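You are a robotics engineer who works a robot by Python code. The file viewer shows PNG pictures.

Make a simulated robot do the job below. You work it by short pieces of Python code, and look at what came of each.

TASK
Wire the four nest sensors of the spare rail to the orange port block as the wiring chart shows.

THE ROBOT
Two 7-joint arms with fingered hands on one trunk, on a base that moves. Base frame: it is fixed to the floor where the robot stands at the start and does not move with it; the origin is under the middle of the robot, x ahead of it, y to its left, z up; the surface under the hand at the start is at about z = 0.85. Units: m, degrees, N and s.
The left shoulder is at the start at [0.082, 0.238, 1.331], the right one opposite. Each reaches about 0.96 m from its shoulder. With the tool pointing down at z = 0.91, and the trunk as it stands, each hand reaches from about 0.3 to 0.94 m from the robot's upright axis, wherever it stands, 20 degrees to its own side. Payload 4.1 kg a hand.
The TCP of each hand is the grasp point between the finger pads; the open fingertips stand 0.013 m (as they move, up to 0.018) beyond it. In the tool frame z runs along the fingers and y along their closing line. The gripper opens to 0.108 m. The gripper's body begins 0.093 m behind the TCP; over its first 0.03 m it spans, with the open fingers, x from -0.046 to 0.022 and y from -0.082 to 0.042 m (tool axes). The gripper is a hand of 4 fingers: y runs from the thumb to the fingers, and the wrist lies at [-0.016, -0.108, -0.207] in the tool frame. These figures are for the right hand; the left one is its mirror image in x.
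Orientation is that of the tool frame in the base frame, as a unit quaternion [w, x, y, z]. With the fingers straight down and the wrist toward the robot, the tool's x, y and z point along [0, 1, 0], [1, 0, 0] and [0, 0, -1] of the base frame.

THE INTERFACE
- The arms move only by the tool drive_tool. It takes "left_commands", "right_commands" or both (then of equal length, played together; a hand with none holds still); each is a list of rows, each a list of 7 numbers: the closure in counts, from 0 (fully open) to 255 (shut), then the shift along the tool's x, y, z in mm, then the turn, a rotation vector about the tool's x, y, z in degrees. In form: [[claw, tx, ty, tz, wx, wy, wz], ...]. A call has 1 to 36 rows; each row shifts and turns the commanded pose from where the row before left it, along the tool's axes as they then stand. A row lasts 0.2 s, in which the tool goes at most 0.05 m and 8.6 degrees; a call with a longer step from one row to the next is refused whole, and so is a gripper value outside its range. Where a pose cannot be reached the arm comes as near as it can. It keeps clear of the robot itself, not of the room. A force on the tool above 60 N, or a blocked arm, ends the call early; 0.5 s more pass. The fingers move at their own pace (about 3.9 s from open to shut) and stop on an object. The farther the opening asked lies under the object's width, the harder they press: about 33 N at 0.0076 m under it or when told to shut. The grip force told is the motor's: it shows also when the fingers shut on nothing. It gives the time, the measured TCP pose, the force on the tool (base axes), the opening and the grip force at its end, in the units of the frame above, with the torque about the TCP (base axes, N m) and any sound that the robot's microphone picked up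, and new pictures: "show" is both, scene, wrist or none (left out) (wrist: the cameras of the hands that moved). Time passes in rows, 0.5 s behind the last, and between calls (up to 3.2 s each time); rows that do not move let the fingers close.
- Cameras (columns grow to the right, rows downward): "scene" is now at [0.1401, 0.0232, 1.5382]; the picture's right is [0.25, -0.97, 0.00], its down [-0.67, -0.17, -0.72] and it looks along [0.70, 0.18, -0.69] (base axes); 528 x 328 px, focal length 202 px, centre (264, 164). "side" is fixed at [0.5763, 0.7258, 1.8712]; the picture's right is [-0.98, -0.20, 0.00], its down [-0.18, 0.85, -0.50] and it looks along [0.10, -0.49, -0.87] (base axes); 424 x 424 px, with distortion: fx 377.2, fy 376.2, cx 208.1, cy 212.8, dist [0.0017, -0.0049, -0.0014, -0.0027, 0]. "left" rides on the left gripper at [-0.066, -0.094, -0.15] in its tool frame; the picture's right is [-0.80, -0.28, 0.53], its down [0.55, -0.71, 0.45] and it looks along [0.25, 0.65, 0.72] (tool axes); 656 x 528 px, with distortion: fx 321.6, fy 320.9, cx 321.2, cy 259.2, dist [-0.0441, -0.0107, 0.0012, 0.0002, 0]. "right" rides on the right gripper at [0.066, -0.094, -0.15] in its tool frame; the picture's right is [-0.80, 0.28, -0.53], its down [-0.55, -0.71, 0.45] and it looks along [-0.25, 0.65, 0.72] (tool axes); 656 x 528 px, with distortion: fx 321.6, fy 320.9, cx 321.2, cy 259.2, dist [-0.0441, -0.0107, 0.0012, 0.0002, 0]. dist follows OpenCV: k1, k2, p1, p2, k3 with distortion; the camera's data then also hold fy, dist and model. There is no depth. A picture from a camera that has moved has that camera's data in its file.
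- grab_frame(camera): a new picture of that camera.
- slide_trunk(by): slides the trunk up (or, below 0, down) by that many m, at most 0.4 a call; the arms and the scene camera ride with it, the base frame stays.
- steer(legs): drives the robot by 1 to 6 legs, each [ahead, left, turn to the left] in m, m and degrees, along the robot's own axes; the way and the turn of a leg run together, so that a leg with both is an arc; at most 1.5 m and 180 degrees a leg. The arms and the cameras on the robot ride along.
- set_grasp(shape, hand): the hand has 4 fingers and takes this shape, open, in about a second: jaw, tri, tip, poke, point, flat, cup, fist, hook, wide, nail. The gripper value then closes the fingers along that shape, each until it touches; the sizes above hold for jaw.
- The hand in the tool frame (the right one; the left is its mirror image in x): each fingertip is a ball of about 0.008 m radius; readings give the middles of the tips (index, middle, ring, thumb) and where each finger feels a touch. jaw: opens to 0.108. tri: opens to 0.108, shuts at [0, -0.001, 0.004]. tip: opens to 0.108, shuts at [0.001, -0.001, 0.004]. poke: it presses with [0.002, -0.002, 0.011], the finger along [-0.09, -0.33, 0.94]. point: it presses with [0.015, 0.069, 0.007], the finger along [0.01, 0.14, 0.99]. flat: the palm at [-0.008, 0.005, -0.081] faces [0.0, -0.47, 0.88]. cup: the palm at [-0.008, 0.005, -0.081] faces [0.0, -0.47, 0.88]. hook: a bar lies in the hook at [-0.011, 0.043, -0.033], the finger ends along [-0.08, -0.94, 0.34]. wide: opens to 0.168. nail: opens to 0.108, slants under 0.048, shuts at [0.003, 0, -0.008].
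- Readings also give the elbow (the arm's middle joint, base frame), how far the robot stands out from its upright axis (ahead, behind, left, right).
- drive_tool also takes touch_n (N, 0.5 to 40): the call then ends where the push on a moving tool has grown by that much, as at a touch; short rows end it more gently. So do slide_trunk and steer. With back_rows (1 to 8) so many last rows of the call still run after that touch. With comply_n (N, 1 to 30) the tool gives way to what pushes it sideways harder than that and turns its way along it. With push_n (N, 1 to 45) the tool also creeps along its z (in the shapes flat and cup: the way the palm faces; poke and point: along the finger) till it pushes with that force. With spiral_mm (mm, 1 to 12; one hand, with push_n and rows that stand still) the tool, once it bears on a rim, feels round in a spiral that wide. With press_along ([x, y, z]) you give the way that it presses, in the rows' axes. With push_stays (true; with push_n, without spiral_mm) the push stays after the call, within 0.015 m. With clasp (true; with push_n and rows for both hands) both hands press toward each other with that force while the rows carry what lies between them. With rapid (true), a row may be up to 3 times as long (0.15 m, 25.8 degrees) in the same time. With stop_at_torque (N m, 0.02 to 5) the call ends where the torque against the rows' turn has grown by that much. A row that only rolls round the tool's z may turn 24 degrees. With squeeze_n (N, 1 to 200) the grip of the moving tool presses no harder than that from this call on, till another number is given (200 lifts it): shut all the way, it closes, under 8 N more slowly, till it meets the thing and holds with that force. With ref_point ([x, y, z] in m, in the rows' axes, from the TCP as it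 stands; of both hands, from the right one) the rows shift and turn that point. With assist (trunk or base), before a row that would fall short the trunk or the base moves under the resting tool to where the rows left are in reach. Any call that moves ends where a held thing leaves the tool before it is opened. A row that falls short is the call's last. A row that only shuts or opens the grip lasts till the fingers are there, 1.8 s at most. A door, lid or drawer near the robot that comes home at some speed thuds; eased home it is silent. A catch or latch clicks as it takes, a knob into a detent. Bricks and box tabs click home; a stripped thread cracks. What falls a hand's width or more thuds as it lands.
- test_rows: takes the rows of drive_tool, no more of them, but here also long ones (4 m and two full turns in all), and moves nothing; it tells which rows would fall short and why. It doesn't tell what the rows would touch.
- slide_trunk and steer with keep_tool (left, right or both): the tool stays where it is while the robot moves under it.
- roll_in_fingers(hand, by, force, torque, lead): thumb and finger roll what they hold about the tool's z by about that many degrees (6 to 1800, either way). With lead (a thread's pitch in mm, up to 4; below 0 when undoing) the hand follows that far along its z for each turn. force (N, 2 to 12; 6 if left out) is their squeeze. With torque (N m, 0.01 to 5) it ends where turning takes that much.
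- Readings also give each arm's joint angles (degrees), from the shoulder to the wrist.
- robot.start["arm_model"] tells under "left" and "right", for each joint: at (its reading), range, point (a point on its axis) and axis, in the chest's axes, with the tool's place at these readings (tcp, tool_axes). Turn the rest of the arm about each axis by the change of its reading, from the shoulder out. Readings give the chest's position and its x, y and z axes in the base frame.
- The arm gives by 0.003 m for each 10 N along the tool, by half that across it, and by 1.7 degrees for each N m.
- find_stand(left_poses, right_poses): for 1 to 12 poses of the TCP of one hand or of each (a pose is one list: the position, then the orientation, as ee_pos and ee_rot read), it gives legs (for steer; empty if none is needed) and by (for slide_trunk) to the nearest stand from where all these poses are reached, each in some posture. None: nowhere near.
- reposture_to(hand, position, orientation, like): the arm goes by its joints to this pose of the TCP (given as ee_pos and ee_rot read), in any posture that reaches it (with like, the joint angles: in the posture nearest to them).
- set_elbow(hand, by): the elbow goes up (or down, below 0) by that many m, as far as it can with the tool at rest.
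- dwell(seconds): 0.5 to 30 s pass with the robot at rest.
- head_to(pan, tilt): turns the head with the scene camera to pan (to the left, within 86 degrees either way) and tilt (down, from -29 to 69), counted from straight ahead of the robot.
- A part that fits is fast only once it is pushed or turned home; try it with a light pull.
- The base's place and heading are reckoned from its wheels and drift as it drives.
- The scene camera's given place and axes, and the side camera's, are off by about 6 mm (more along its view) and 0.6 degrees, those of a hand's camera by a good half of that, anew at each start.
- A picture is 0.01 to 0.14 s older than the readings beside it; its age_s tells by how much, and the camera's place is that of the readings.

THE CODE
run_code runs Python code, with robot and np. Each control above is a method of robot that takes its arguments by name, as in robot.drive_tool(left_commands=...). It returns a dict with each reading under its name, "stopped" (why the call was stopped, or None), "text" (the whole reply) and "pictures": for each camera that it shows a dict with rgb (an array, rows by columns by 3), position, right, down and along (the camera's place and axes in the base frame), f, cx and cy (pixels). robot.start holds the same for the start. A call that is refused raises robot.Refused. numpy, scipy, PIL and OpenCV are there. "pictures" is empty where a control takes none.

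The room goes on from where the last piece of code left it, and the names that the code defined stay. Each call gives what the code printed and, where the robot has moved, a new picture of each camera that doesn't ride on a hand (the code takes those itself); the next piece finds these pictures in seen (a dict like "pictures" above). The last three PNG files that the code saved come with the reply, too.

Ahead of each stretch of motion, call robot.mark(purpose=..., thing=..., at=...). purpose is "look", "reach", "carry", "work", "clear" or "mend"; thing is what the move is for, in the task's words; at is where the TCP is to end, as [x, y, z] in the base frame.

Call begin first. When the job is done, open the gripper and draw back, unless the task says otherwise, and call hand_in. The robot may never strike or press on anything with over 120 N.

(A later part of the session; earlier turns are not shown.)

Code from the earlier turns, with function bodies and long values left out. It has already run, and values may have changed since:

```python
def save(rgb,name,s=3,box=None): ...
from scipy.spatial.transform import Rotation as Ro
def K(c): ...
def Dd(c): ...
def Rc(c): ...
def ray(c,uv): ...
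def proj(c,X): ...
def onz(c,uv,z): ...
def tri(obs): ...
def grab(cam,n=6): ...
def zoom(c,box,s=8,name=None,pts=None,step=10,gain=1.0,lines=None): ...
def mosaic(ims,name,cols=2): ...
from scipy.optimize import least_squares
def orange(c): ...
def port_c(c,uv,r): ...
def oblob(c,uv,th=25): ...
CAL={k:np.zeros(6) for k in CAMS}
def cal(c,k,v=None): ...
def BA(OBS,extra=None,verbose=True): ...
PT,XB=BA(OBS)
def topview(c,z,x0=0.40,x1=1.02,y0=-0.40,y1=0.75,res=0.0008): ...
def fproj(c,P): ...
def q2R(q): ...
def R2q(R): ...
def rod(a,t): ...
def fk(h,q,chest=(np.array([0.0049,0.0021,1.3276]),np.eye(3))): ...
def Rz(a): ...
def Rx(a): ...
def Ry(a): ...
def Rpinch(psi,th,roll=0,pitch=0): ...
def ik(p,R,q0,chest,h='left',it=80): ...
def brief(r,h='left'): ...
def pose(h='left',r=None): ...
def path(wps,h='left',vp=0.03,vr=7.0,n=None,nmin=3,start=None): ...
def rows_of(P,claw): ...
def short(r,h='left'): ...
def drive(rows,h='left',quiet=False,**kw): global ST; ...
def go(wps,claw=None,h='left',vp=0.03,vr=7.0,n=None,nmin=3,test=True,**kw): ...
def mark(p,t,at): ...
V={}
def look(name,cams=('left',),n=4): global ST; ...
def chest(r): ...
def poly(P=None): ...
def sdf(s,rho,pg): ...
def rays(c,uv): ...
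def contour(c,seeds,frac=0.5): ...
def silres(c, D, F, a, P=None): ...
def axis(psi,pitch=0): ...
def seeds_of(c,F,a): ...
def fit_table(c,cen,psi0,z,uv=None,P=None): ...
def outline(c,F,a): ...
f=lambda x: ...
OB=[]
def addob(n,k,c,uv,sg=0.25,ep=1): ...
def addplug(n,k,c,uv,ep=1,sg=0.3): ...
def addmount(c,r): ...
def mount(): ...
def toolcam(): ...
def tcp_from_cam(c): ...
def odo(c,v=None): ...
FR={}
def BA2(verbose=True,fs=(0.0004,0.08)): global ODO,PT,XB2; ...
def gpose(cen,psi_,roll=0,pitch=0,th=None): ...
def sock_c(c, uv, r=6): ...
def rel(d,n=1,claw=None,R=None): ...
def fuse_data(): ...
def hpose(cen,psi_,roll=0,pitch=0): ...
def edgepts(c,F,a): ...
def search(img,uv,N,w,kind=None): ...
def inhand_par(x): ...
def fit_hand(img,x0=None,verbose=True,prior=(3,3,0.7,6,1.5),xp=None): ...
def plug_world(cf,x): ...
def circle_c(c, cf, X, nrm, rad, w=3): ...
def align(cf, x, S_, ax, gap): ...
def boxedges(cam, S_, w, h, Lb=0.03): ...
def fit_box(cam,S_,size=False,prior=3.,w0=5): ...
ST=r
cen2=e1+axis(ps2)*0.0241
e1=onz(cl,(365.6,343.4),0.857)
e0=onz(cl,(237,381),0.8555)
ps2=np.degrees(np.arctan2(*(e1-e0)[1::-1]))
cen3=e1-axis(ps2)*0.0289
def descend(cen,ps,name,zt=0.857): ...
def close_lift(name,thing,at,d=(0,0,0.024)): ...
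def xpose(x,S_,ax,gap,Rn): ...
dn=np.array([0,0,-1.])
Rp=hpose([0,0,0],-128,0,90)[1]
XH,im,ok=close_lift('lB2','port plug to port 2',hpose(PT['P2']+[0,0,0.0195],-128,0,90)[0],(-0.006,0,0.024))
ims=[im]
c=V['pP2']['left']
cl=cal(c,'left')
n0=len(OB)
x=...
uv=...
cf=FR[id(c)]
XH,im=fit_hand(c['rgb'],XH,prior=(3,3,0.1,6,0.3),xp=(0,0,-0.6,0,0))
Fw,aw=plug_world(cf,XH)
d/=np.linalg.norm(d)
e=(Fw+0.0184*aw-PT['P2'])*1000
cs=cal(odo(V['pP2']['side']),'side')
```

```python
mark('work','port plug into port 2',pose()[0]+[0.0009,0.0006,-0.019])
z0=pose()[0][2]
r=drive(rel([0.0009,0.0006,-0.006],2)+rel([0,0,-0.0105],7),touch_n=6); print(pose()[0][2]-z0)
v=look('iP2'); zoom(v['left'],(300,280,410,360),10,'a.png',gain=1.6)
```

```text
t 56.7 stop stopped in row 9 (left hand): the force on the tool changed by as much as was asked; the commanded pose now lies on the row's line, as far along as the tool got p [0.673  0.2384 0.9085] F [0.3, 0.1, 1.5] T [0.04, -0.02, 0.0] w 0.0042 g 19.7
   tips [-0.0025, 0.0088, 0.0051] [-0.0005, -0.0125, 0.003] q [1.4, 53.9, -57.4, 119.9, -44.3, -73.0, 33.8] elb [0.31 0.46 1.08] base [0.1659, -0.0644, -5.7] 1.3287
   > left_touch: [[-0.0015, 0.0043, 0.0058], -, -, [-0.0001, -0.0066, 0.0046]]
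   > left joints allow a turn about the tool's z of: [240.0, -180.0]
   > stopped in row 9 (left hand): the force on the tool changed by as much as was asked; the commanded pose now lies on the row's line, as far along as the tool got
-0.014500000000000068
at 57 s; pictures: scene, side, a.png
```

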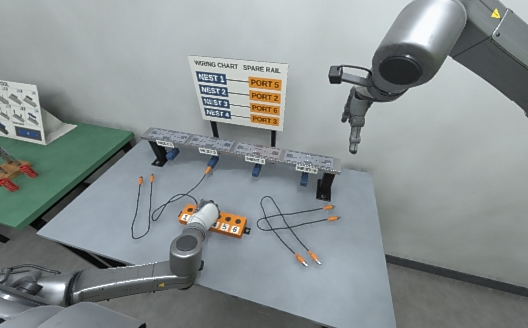

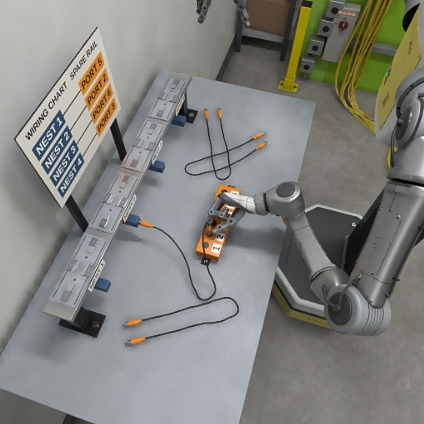

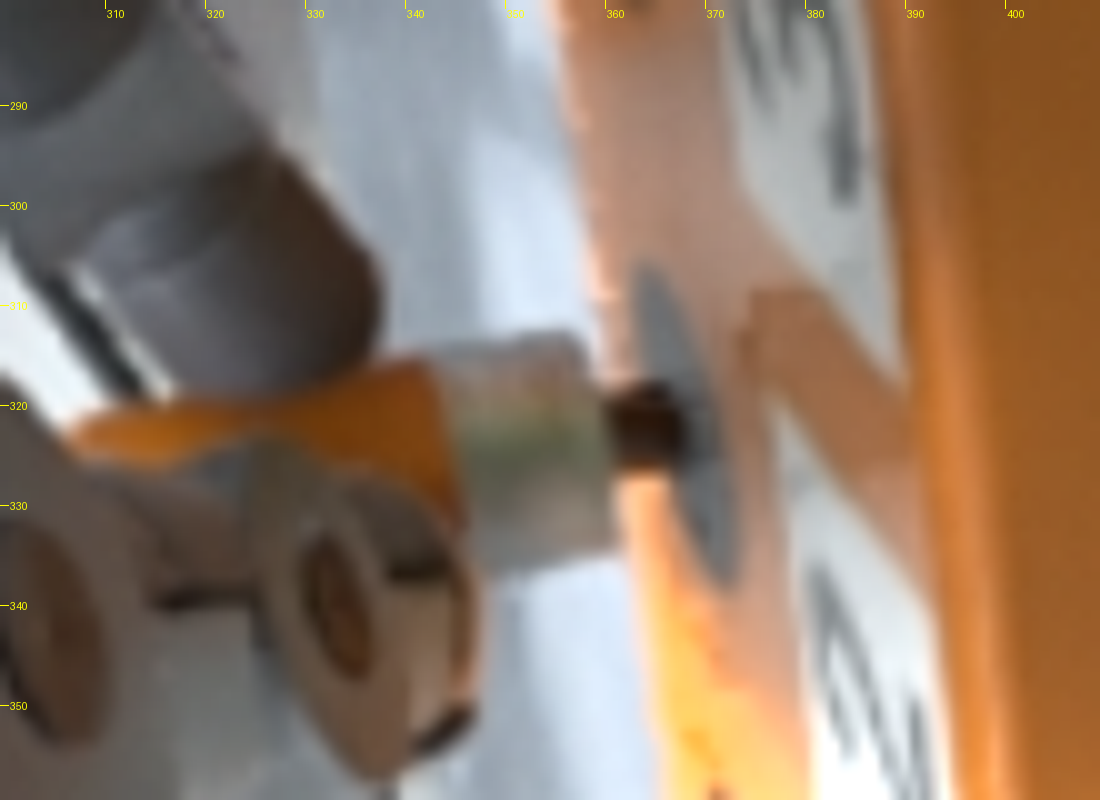

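```python
r=drive(rel([0,0,-0.012],10),touch_n=22); print(pose()[0][2]-z0)
v=look('mP2'); zoom(v['left'],(300,280,410,360),10,'a.png',gain=1.6)
```

```text
t 59.2 stop None p [0.6715 0.2376 0.8998] F [-5.0, -3.3, 6.3] T [0.08, 0.02, 0.04] w 0.0045 g 4.7
   tips [-0.0022, 0.0041, 0.0032] [-0.001, -0.0096, 0.0019] q [1.1, 53.0, -57.6, 118.2, -45.3, -72.3, 34.7] elb [0.31 0.45 1.08] base [0.1659, -0.0644, -5.7] 1.3272
   > left_touch: [-, -, -, [0.0002, -0.005, 0.0053]]
   > left joints allow a turn about the tool's z of: [240.0, -180.0]
-0.0232
at 59 s; pictures: scene, side, a.png
```

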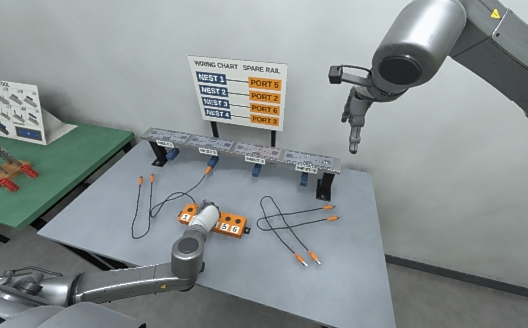

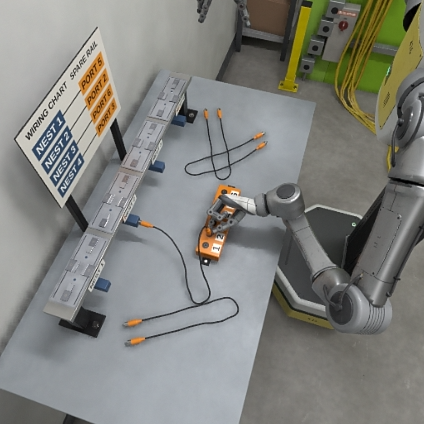

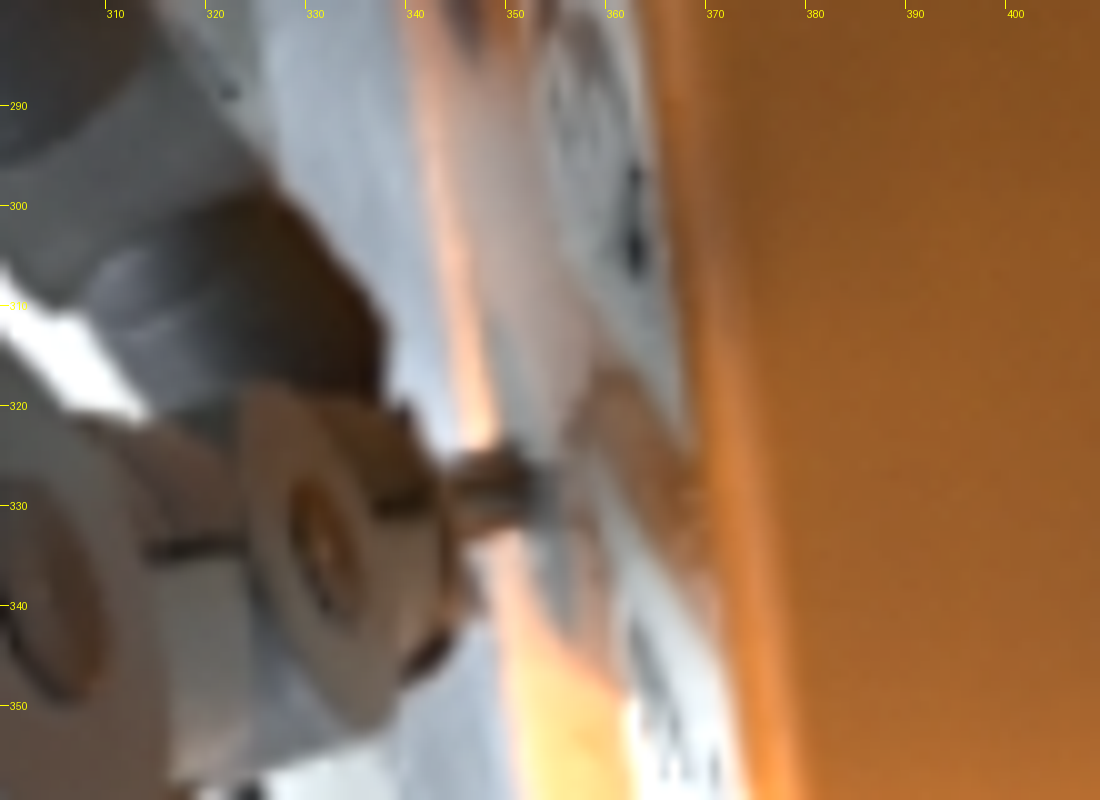

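```python
v=look('sP2',('left','side','scene'),6); save(v['left']['rgb'],'a.png',2)
cs=cal(odo(v['side']),'side'); cc=cal(v['scene'],'scene')
mosaic([zoom(cs,(190,205,235,255),14,gain=1.3,pts=fproj(cs,[PT['P2'],PT['P2']+[0,0,0.048]])),zoom(cc,(180,190,230,240),14,gain=1.3),zoom(v['left'],(270,280,380,390),7,gain=2)],'b.png')
```

```text
at 59 s; pictures: a.png, b.png
```

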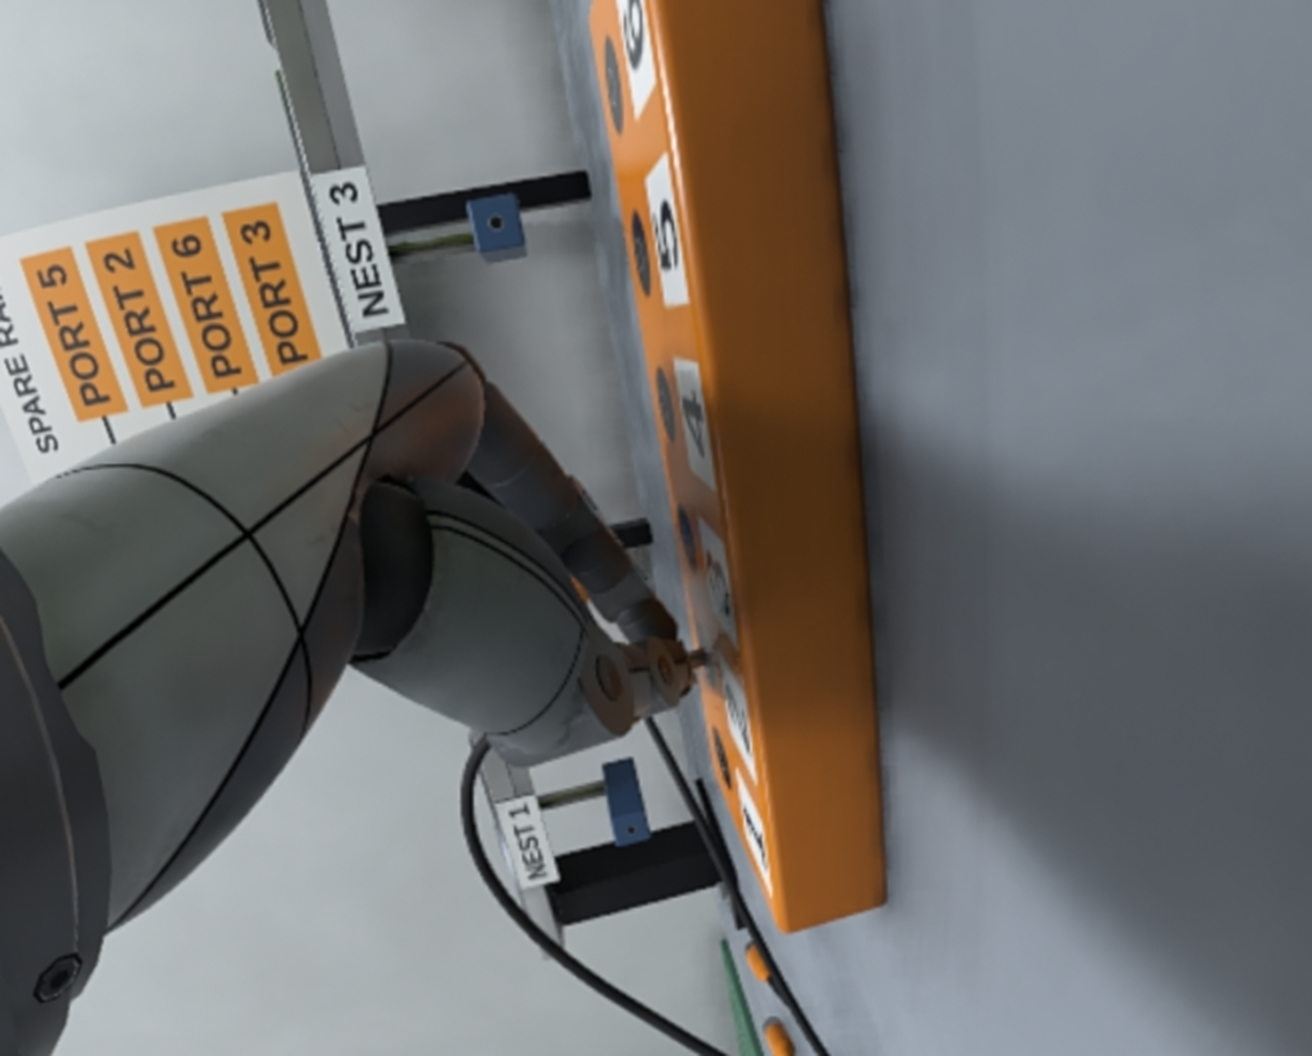

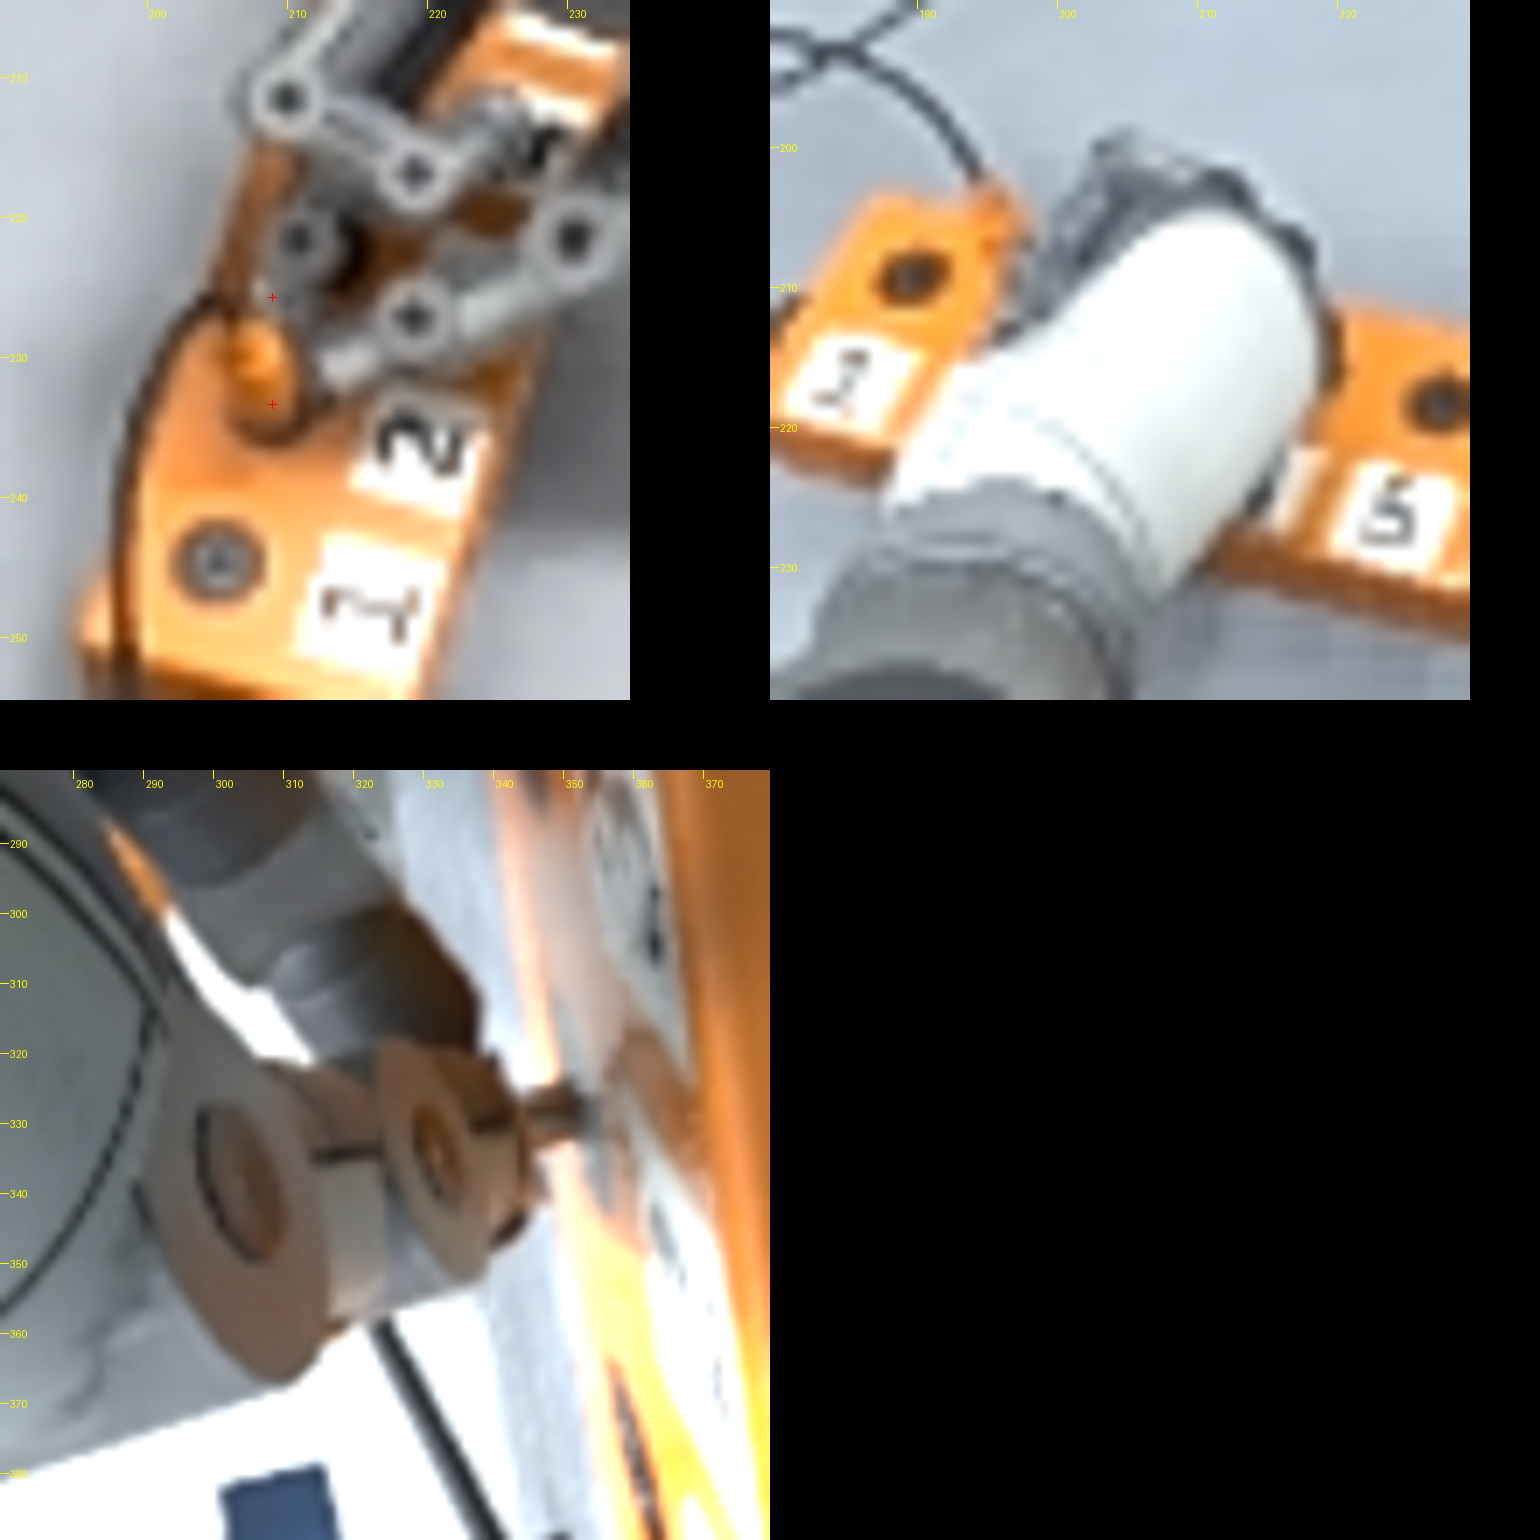

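```python
mark('mend','port plug in port 2',[0.6755,0.2415,0.9085])
r=drive(rel([0,0,0.003],3,190)+rel([0,0,0.009],4,190))
v=look('oP2',('left','side'),4); cs=cal(odo(v['side']),'side')
mosaic([zoom(cs,(190,205,235,255),14,gain=1.3,pts=fproj(cs,[PT['P2'],PT['P2']+[0,0,0.048]])),zoom(v['left'],(270,275,400,385),7,gain=1.7)],'b.png')
```

```text
t 61.1 stop None p [0.6744 0.2413 0.9077] F [0.0, -0.7, 0.4] T [0.0, 0.02, 0.0] w 0.0271 g 0.0
   tips [0.0002, 0.0214, 0.0047] [0.0007, -0.0229, 0.0028] q [1.1, 53.8, -56.9, 119.8, -44.3, -72.6, 33.7] elb [0.31 0.46 1.08] base [0.1658, -0.0644, -5.7] 1.3282
   > left joints allow a turn about the tool's z of: [240.0, -180.0]
at 61 s; pictures: scene, side, b.png
```

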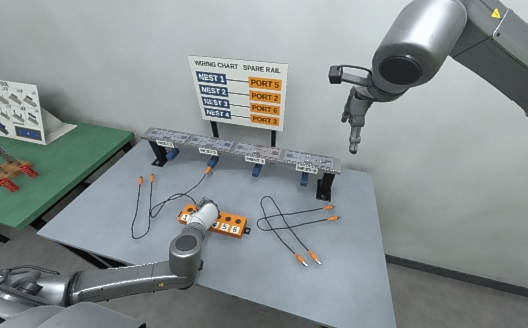

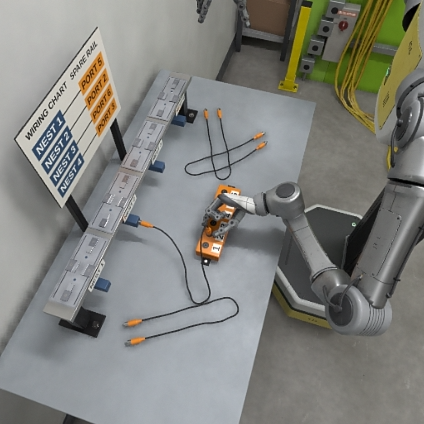

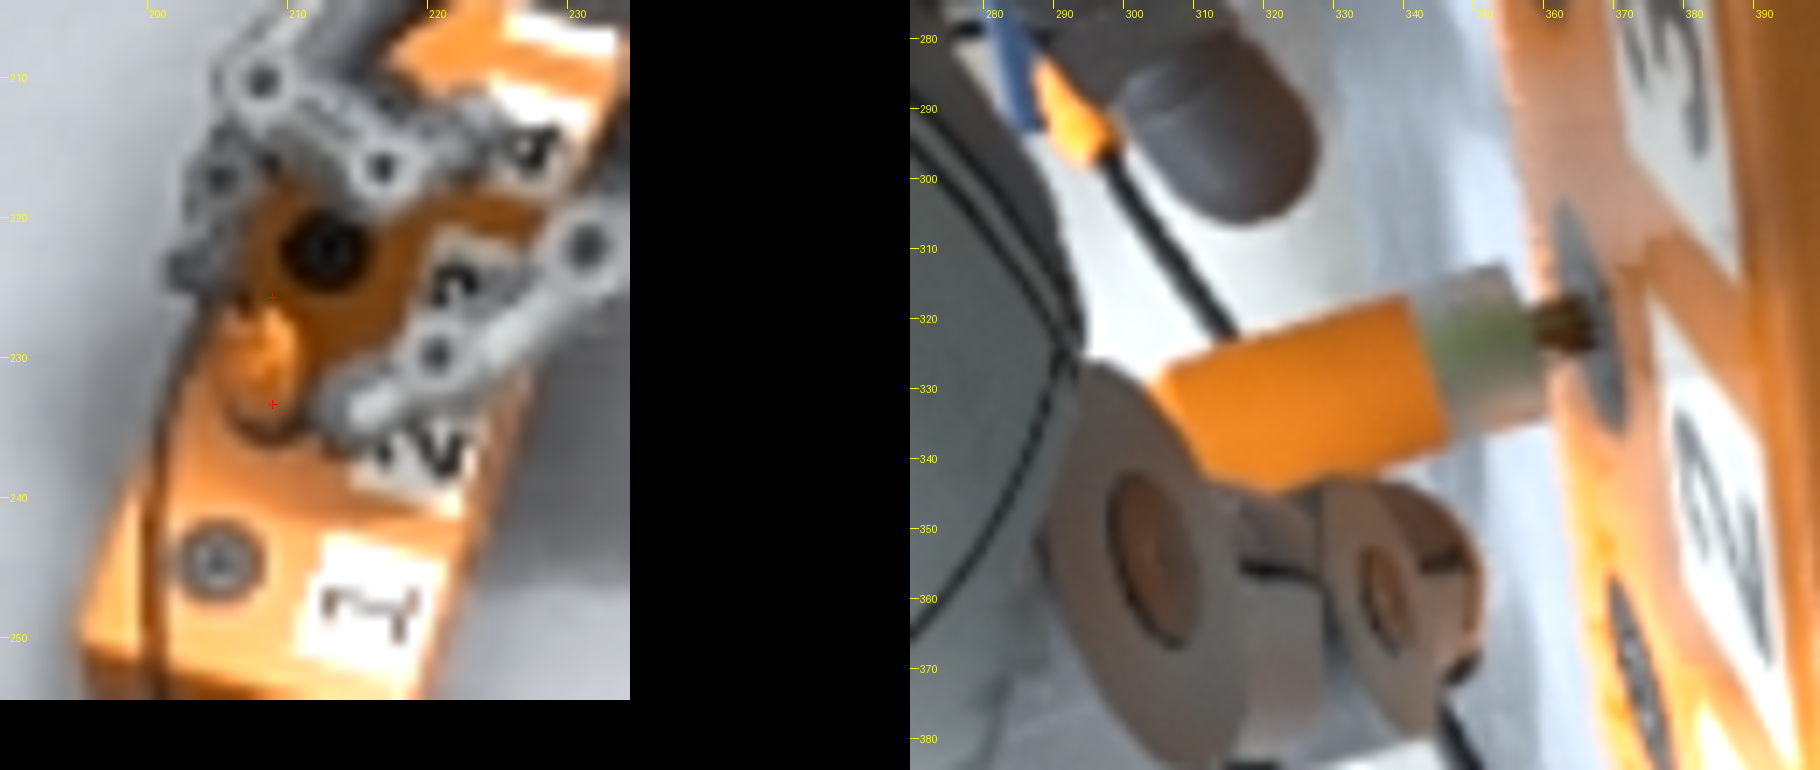

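```python
def refine_cam(c,ports=(),nests=()):
    cl=cal(c,'left'); X=[];U=[]
    for n in ports:
        uv,x,e=circle_c(c,cl,PT[n],[0,0,1],10.15,w=2)
        if 0<e<0.2: X.append(PT[n]);U.append(uv)
    for n in nests: X.append(PT[n]);U.append(sock_c(c,proj(cl,PT[n])[0],5))
    f=lambda x:np.r_[((fproj(cal(c,'left',CAL['left']+x),X)-U)/0.3).ravel(),x[:3]/0.0009,x[3:]/np.radians(0.04)]
    s=least_squares(f,np.zeros(6),x_scale=0.001,loss='soft_l1'); print('cam refine',len(X),np.round(s.x[:3]*1000,2),np.round(s.fun[:-6]*0.3,1))
    return cal(c,'left',CAL['left']+s.x)
c=v['left']; cf=refine_cam(c,['P4','P5','P6'],['N3','N1'])
def f(x):
    a=np.array([x[0],x[1],1.]); a/=np.linalg.norm(a); b=PT['P2']+np.r_[x[3:5],0]/1000; F=b+a*x[2]/1000
    top=fproj(cf,F+0.02*a)[0]
    return np.r_[(fproj(cf,F)[0]-[343,327.4])/0.4,(top[1]-337.2)/0.5,(fproj(cs,F+0.0346*a)[0]-[207.3,226.6])/0.4,x[3:5]/0.5]
s=least_squares(f,[0,0,14,0,0]); print(s.x,s.fun)
au=np.array([s.x[0],s.x[1],1.]); au/=np.linalg.norm(au); bc=PT['P2']+np.r_[s.x[3:5],0]/1000+au*(s.x[2]+11.5)/1000
print('barrel',bc,'tilt',np.degrees(np.arccos(au[2])))
def tcp_cf(cf):
    tc=cal(toolcam(),'left'); Rw=Rc(cf).T@Rc(tc); return cf['position']-Rw@tc['position'],Rw
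p,R=tcp_cf(cf); print(p,R.T@(bc-p))
GD=np.array([-0.0009,-0.0012,0.0032])
tilt=np.cross([0,0,1.],au); R2=Ro.from_rotvec(0.6*tilt).as_matrix()@R; p2=bc-R2@GD; print(p2-p)
rows=rows_of(path([(p2,R2)],n=3,start=(p,R)),190)
r=drive(rows)
v=look('rP2',('left','side'),4); cs=cal(odo(v['side']),'side')
mosaic([zoom(cs,(190,205,235,255),14,gain=1.3,pts=fproj(cs,[PT['P2'],PT['P2']+[0,0,0.048]])),zoom(v['left'],(270,275,400,385),7,gain=1.7,pts=fproj(cal(toolcam(),'left'),[GD]))],'b.png')
cf=refine_cam(v['left'],['P4','P5','P6'],['N3','N1']); p,R=tcp_cf(cf); print(p,R.T@(bc-p))
```

```text
cam refine 5 [-0.4   0.01 -1.23] [-0.1  0.3  0.1  0.2  0.  -0.6 -0.1  0.  -0.1 -0.7]
[ 0.0727  0.1021 14.6742 -0.087   0.1774] [-0.1804 -0.1462 -0.2217  0.2495  0.8924 -0.1741  0.3548]
barrel [0.6757 0.2493 0.9075] tilt 7.142954416585848
[0.6733 0.2398 0.908 ] [ 0.0043 -0.0038  0.0079]
[0.0019 0.0071 0.0021]
t 62.1 stop None p [0.6752 0.2483 0.9101] F [0.4, 0.0, -0.1] T [-0.04, 0.03, -0.02] w 0.0271 g 0.1
   tips [0.0002, 0.0214, 0.0047] [0.0007, -0.0229, 0.0028] q [0.6, 56.1, -55.1, 121.9, -39.7, -70.5, 34.7] elb [0.31 0.47 1.09] base [0.1659, -0.0644, -5.7] 1.3282
   > left joints allow a turn about the tool's z of: [240.0, -190.0]
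cam refine 5 [-0.33 -1.23 -1.02] [-0.   0.2  0.   0.1 -0.  -0.8 -0.1  0.4  0.3 -0.8]
[0.6748 0.2472 0.9106] [-0.0013 -0.0007  0.0036]
at 62 s; pictures: scene, side, b.png
```

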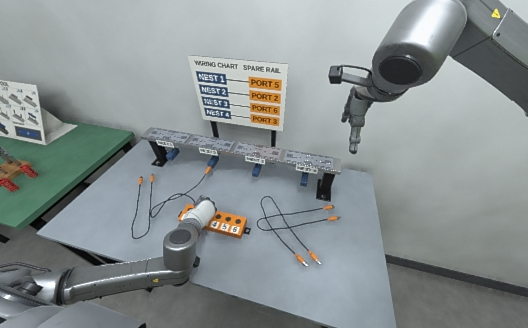

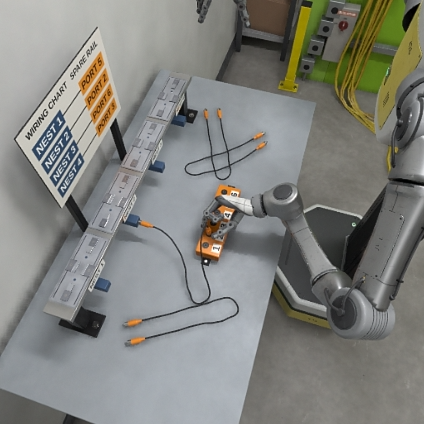

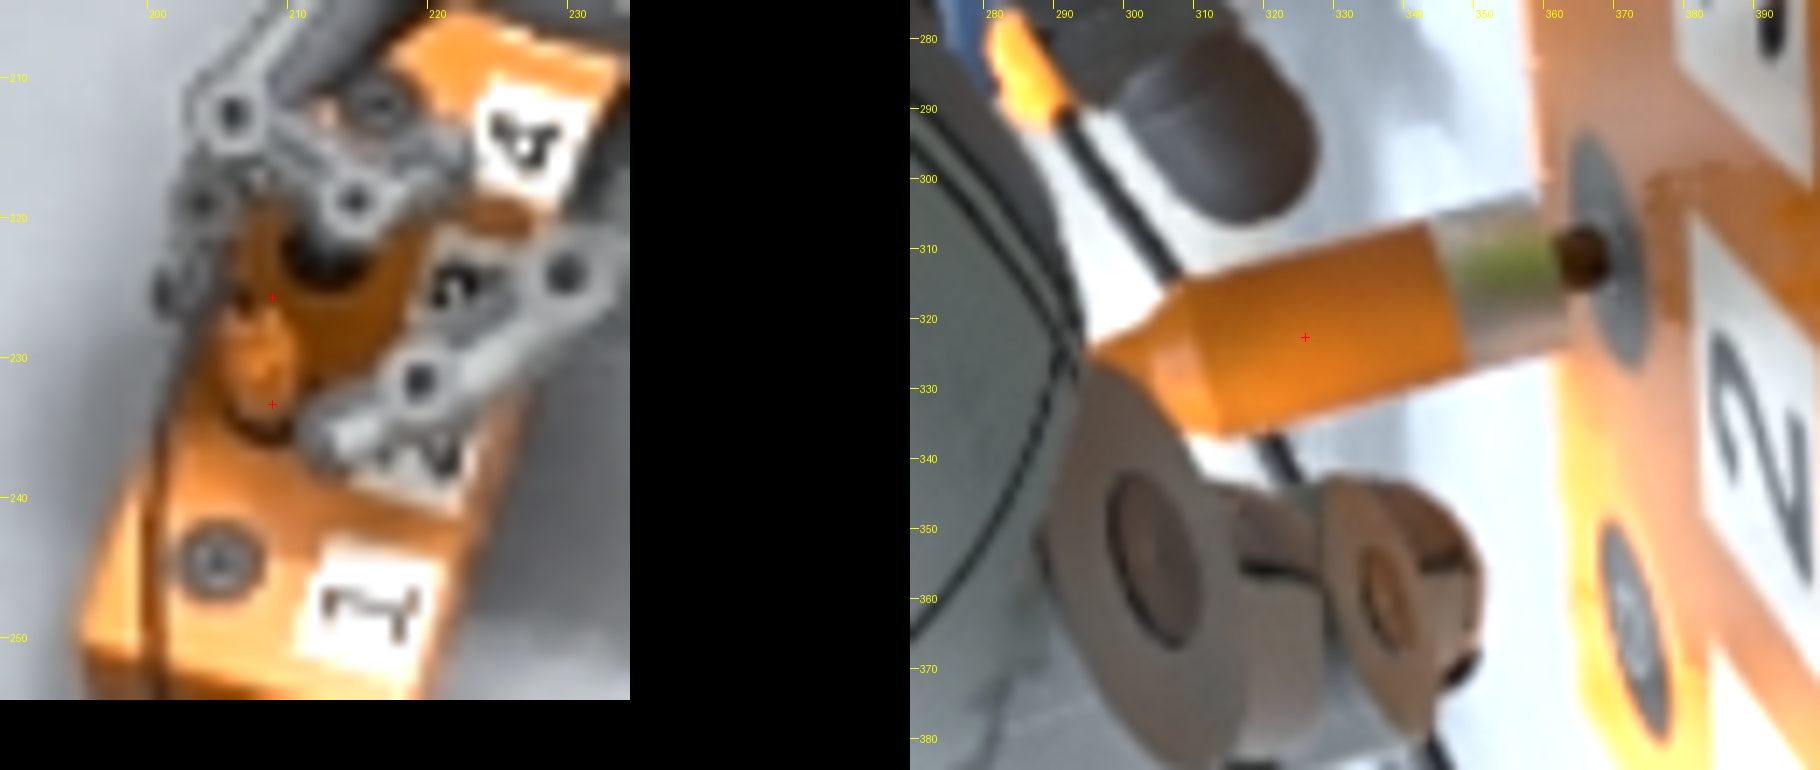

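```python
r=drive([[255,0,0,0,0,0,0]]*2,squeeze_n=26)
dR=Ro.from_rotvec(-tilt*0.9).as_matrix(); p2=PT['P2']+dR@(p-PT['P2'])
r=drive(rows_of(path([(p2+[0,0,-0.001],dR@R)],n=3,start=(p,R)),255)+rel([0,0,0],1))
v=look('uP2',('left','side'),4); cs=cal(odo(v['side']),'side')
mosaic([zoom(cs,(190,205,235,255),14,gain=1.3,pts=fproj(cs,[PT['P2'],PT['P2']+[0,0,0.048]])),zoom(v['left'],(270,275,400,385),7,gain=1.7)],'b.png')
```

```text
t 63.8 stop None p [0.6753 0.2484 0.91  ] F [-0.6, 0.7, 0.6] T [-0.01, 0.04, 0.02] w 0.0083 g 26.0
   tips [-0.0014, 0.0117, 0.005] [-0.0012, -0.0117, 0.0028] q [0.6, 56.1, -55.1, 121.9, -39.7, -70.5, 34.7] elb [0.31 0.47 1.09] base [0.1659, -0.0644, -5.7] 1.3282
   > left_mean force: [0.05, 0.27, 0.11]
   > left_touch: [[-0.0011, 0.0062, 0.0029], -, -, [-0.0013, -0.0071, 0.0031]]
   > right_mean force: [-0.13, 0.3, -0.21]
   > left joints allow a turn about the tool's z of: [240.0, -190.0]
t 65.1 stop None p [0.6729 0.2455 0.9102] F [-1.0, 1.7, 3.0] T [0.01, 0.02, 0.02] w 0.0082 g 26.0
   tips [-0.0014, 0.0117, 0.005] [-0.0012, -0.0117, 0.0028] q [0.6, 53.7, -56.8, 118.8, -46.7, -72.8, 33.4] elb [0.31 0.45 1.08] base [0.1659, -0.0644, -5.7] 1.3283
   > left_touch: [[-0.0006, 0.0068, 0.0028], -, -, [-0.0013, -0.0071, 0.0027]]
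   > left joints allow a turn about the tool's z of: [230.0, -180.0]
at 65 s; pictures: scene, side, b.png
```

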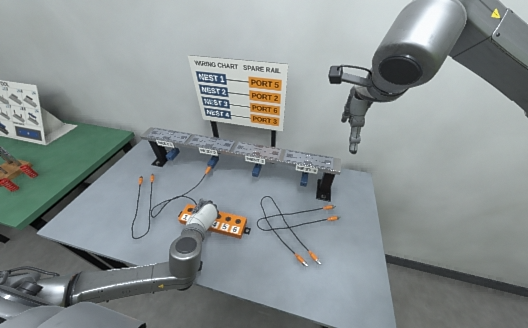

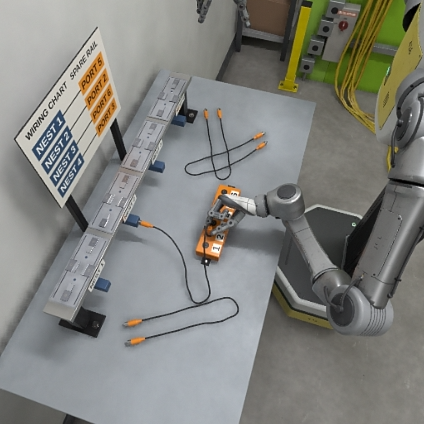

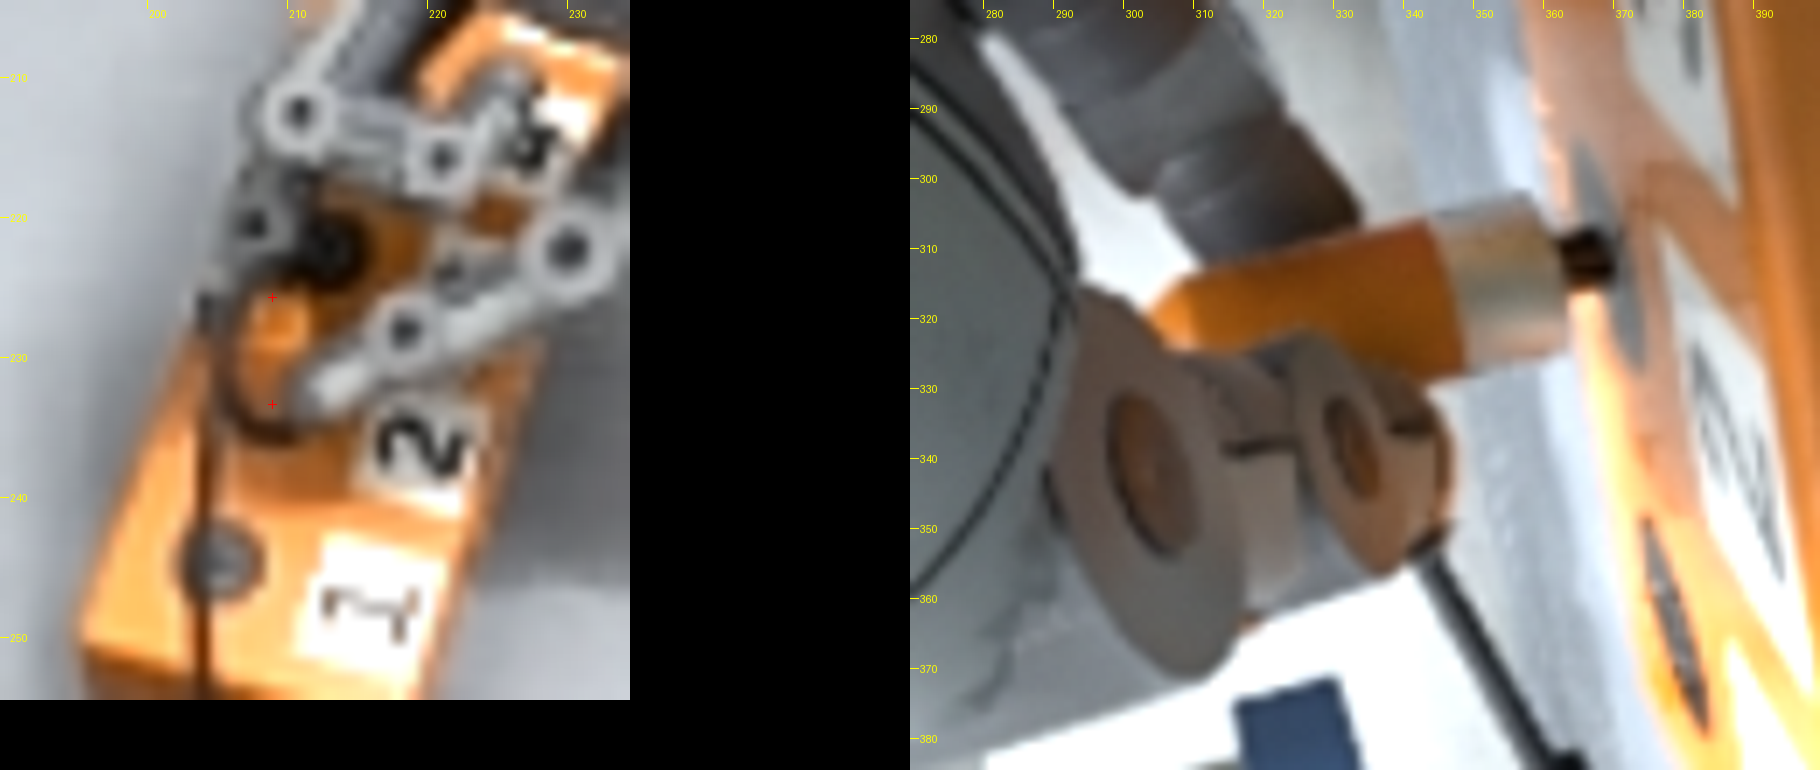

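```python
mark('work','port plug into port 2',pose()[0]+[0,0,-0.005])
z0=pose()[0][2]
r=drive(rel([0,0.0006,-0.011],9),touch_n=22); print(pose()[0][2]-z0)
v=look('mP2b'); zoom(v['left'],(300,280,410,360),10,'a.png',gain=1.6)
```

```text
t 67.4 stop None p [0.6754 0.2448 0.904 ] F [-0.8, 2.6, 17.6] T [0.07, 0.06, 0.0] w 0.0082 g 26.4
   tips [-0.0014, 0.0117, 0.005] [0.0008, -0.0128, 0.0036] q [1.0, 53.4, -57.5, 117.2, -47.5, -72.4, 34.7] elb [0.31 0.45 1.08] base [0.1659, -0.0644, -5.7] 1.3282
   > left_touch: [[-0.0017, 0.0059, 0.0042], -, -, [-0.0014, -0.0071, 0.003]]
   > left joints allow a turn about the tool's z of: [230.0, -180.0]
   > heard: snap
-0.006199999999999983
at 67 s; pictures: scene, side, a.png
```

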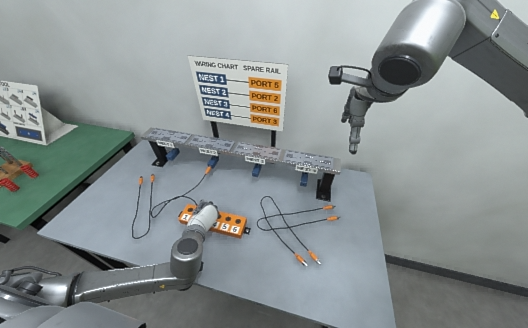

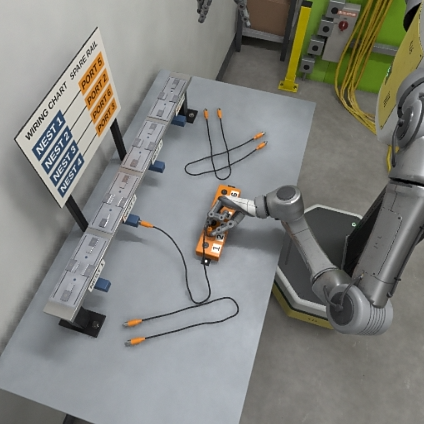

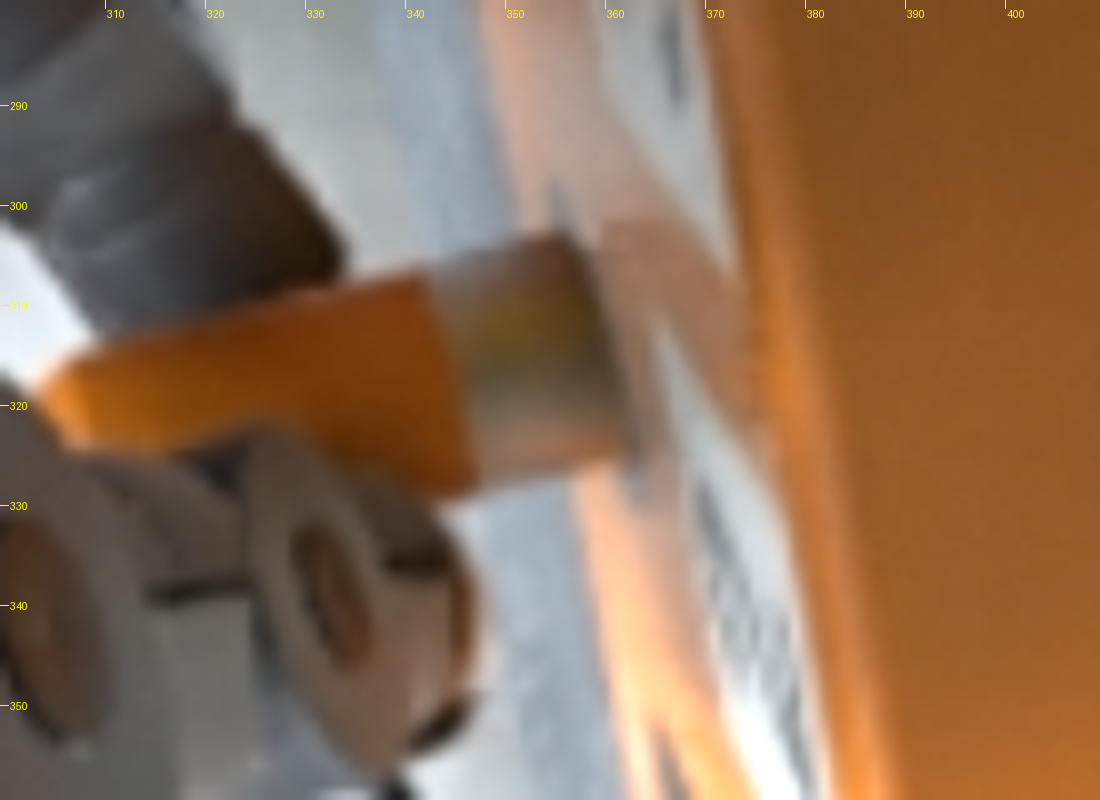

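```python
def pull_release(ax,dist,name,thing,ease=0.0012,openrows=3,claw=190):
    r=drive(rel(-dist*ax,3)+rel([0,0,0],2)); f=np.array(r['left_force'])@ax; fm=np.array(r['left_mean force'])@ax
    if max(f,fm)<1.5:
        r=drive(rel(-min(0.004,(3-f)/2500)*ax,1)+rel([0,0,0],2)); f=np.array(r['left_force'])@ax; fm=np.array(r['left_mean force'])@ax
    v=look(name); im=zoom(v['left'],(290,275,410,365),7,gain=1.6); print('pull',f,fm)
    ok=max(f,fm)>1.5
    if ok:
        mark('clear',thing,pose()[0]-0.04*pose()[1][:,2])
        r=drive(rel(ease*ax,1,claw)+rel([0,0,0],openrows,claw))
        v=look(name+'o',('left','side','scene')); mosaic([im,zoom(v['left'],(290,275,410,365),7,gain=1.6)],'a.png')
    else: im.save('a.png')
    return ok
ok=pull_release(dn,0.008,'wP2','port plug in port 2')
if ok:
    cs=cal(odo(V['wP2o']['side']),'side'); topview(cs,0.854).save('b.png')
    for n in ['A1','A2']: print(n,PT[n],fit_table(cs,PT[n],27,0.857)[:4])
    p,R=pose()
    wp=[(p+[-0.018,-0.024,0.018],R),hpose([0.65,0.22,1.02],-100,0,55),hpose([0.74,0.36,1.03],-35,0,12),hpose([0.815,0.50,0.945],20),hpose([0.826,0.517,0.905],27)]
    t=go(wp,test='only',vr=7.5)
```

```text
t 69.7 stop None p [0.6752 0.2457 0.9065] F [1.1, 0.2, -3.2] T [-0.04, 0.01, -0.02] w 0.0081 g 26.2
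   tips [-0.0014, 0.0117, 0.005] [-0.0003, -0.0125, 0.0027] q [0.8, 53.8, -57.3, 118.3, -46.8, -72.6, 34.2] elb [0.31 0.45 1.08] base [0.1659, -0.0644, -5.7] 1.3286
   > left_mean force: [-0.12, -0.96, -0.46]
   > left_touch: [[-0.0011, 0.0073, 0.0033], -, -, [-0.0014, -0.0067, 0.0034]]
   > right_mean force: [0.09, -0.11, -0.01]
   > left joints allow a turn about the tool's z of: [230.0, -180.0]
pull 3.2 0.46
t 71.6 stop None p [0.6739 0.2454 0.9049] F [0.1, -0.1, -0.5] T [-0.03, -0.03, 0.0] w 0.0272 g 0.1
   tips [-0.0001, 0.0219, 0.0047] [0.0008, -0.0227, 0.0026] q [0.7, 53.6, -57.3, 118.0, -47.0, -72.5, 34.3] elb [0.31 0.45 1.08] base [0.1659, -0.0644, -5.7] 1.3293
   > left_mean force: [0.0, -0.15, -0.49]
   > right_mean force: [-0.06, 0.03, -0.02]
   > left joints allow a turn about the tool's z of: [230.0, -180.0]
A1 [0.8    0.5779 0.8586] (array([0.8004, 0.5777, 0.857 ]), np.float64(26.343523954895424), np.float64(0.49995774340721916), np.float64(0.5175875503925922))
A2 [0.8218 0.5346 0.8583] (array([0.8219, 0.5342, 0.857 ]), np.float64(25.771232635780216), np.float64(0.4986254958489076), np.float64(0.7219809817067486))
test: every row is in reach
left fingertips at the last pose, as now bent (base frame): [[0.813, 0.537, 0.907], [0.795, 0.497, 0.951], [0.781, 0.483, 0.95], [0.835, 0.498, 0.909]] 29
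at 72 s; pictures: scene, side, a.png, b.png
```

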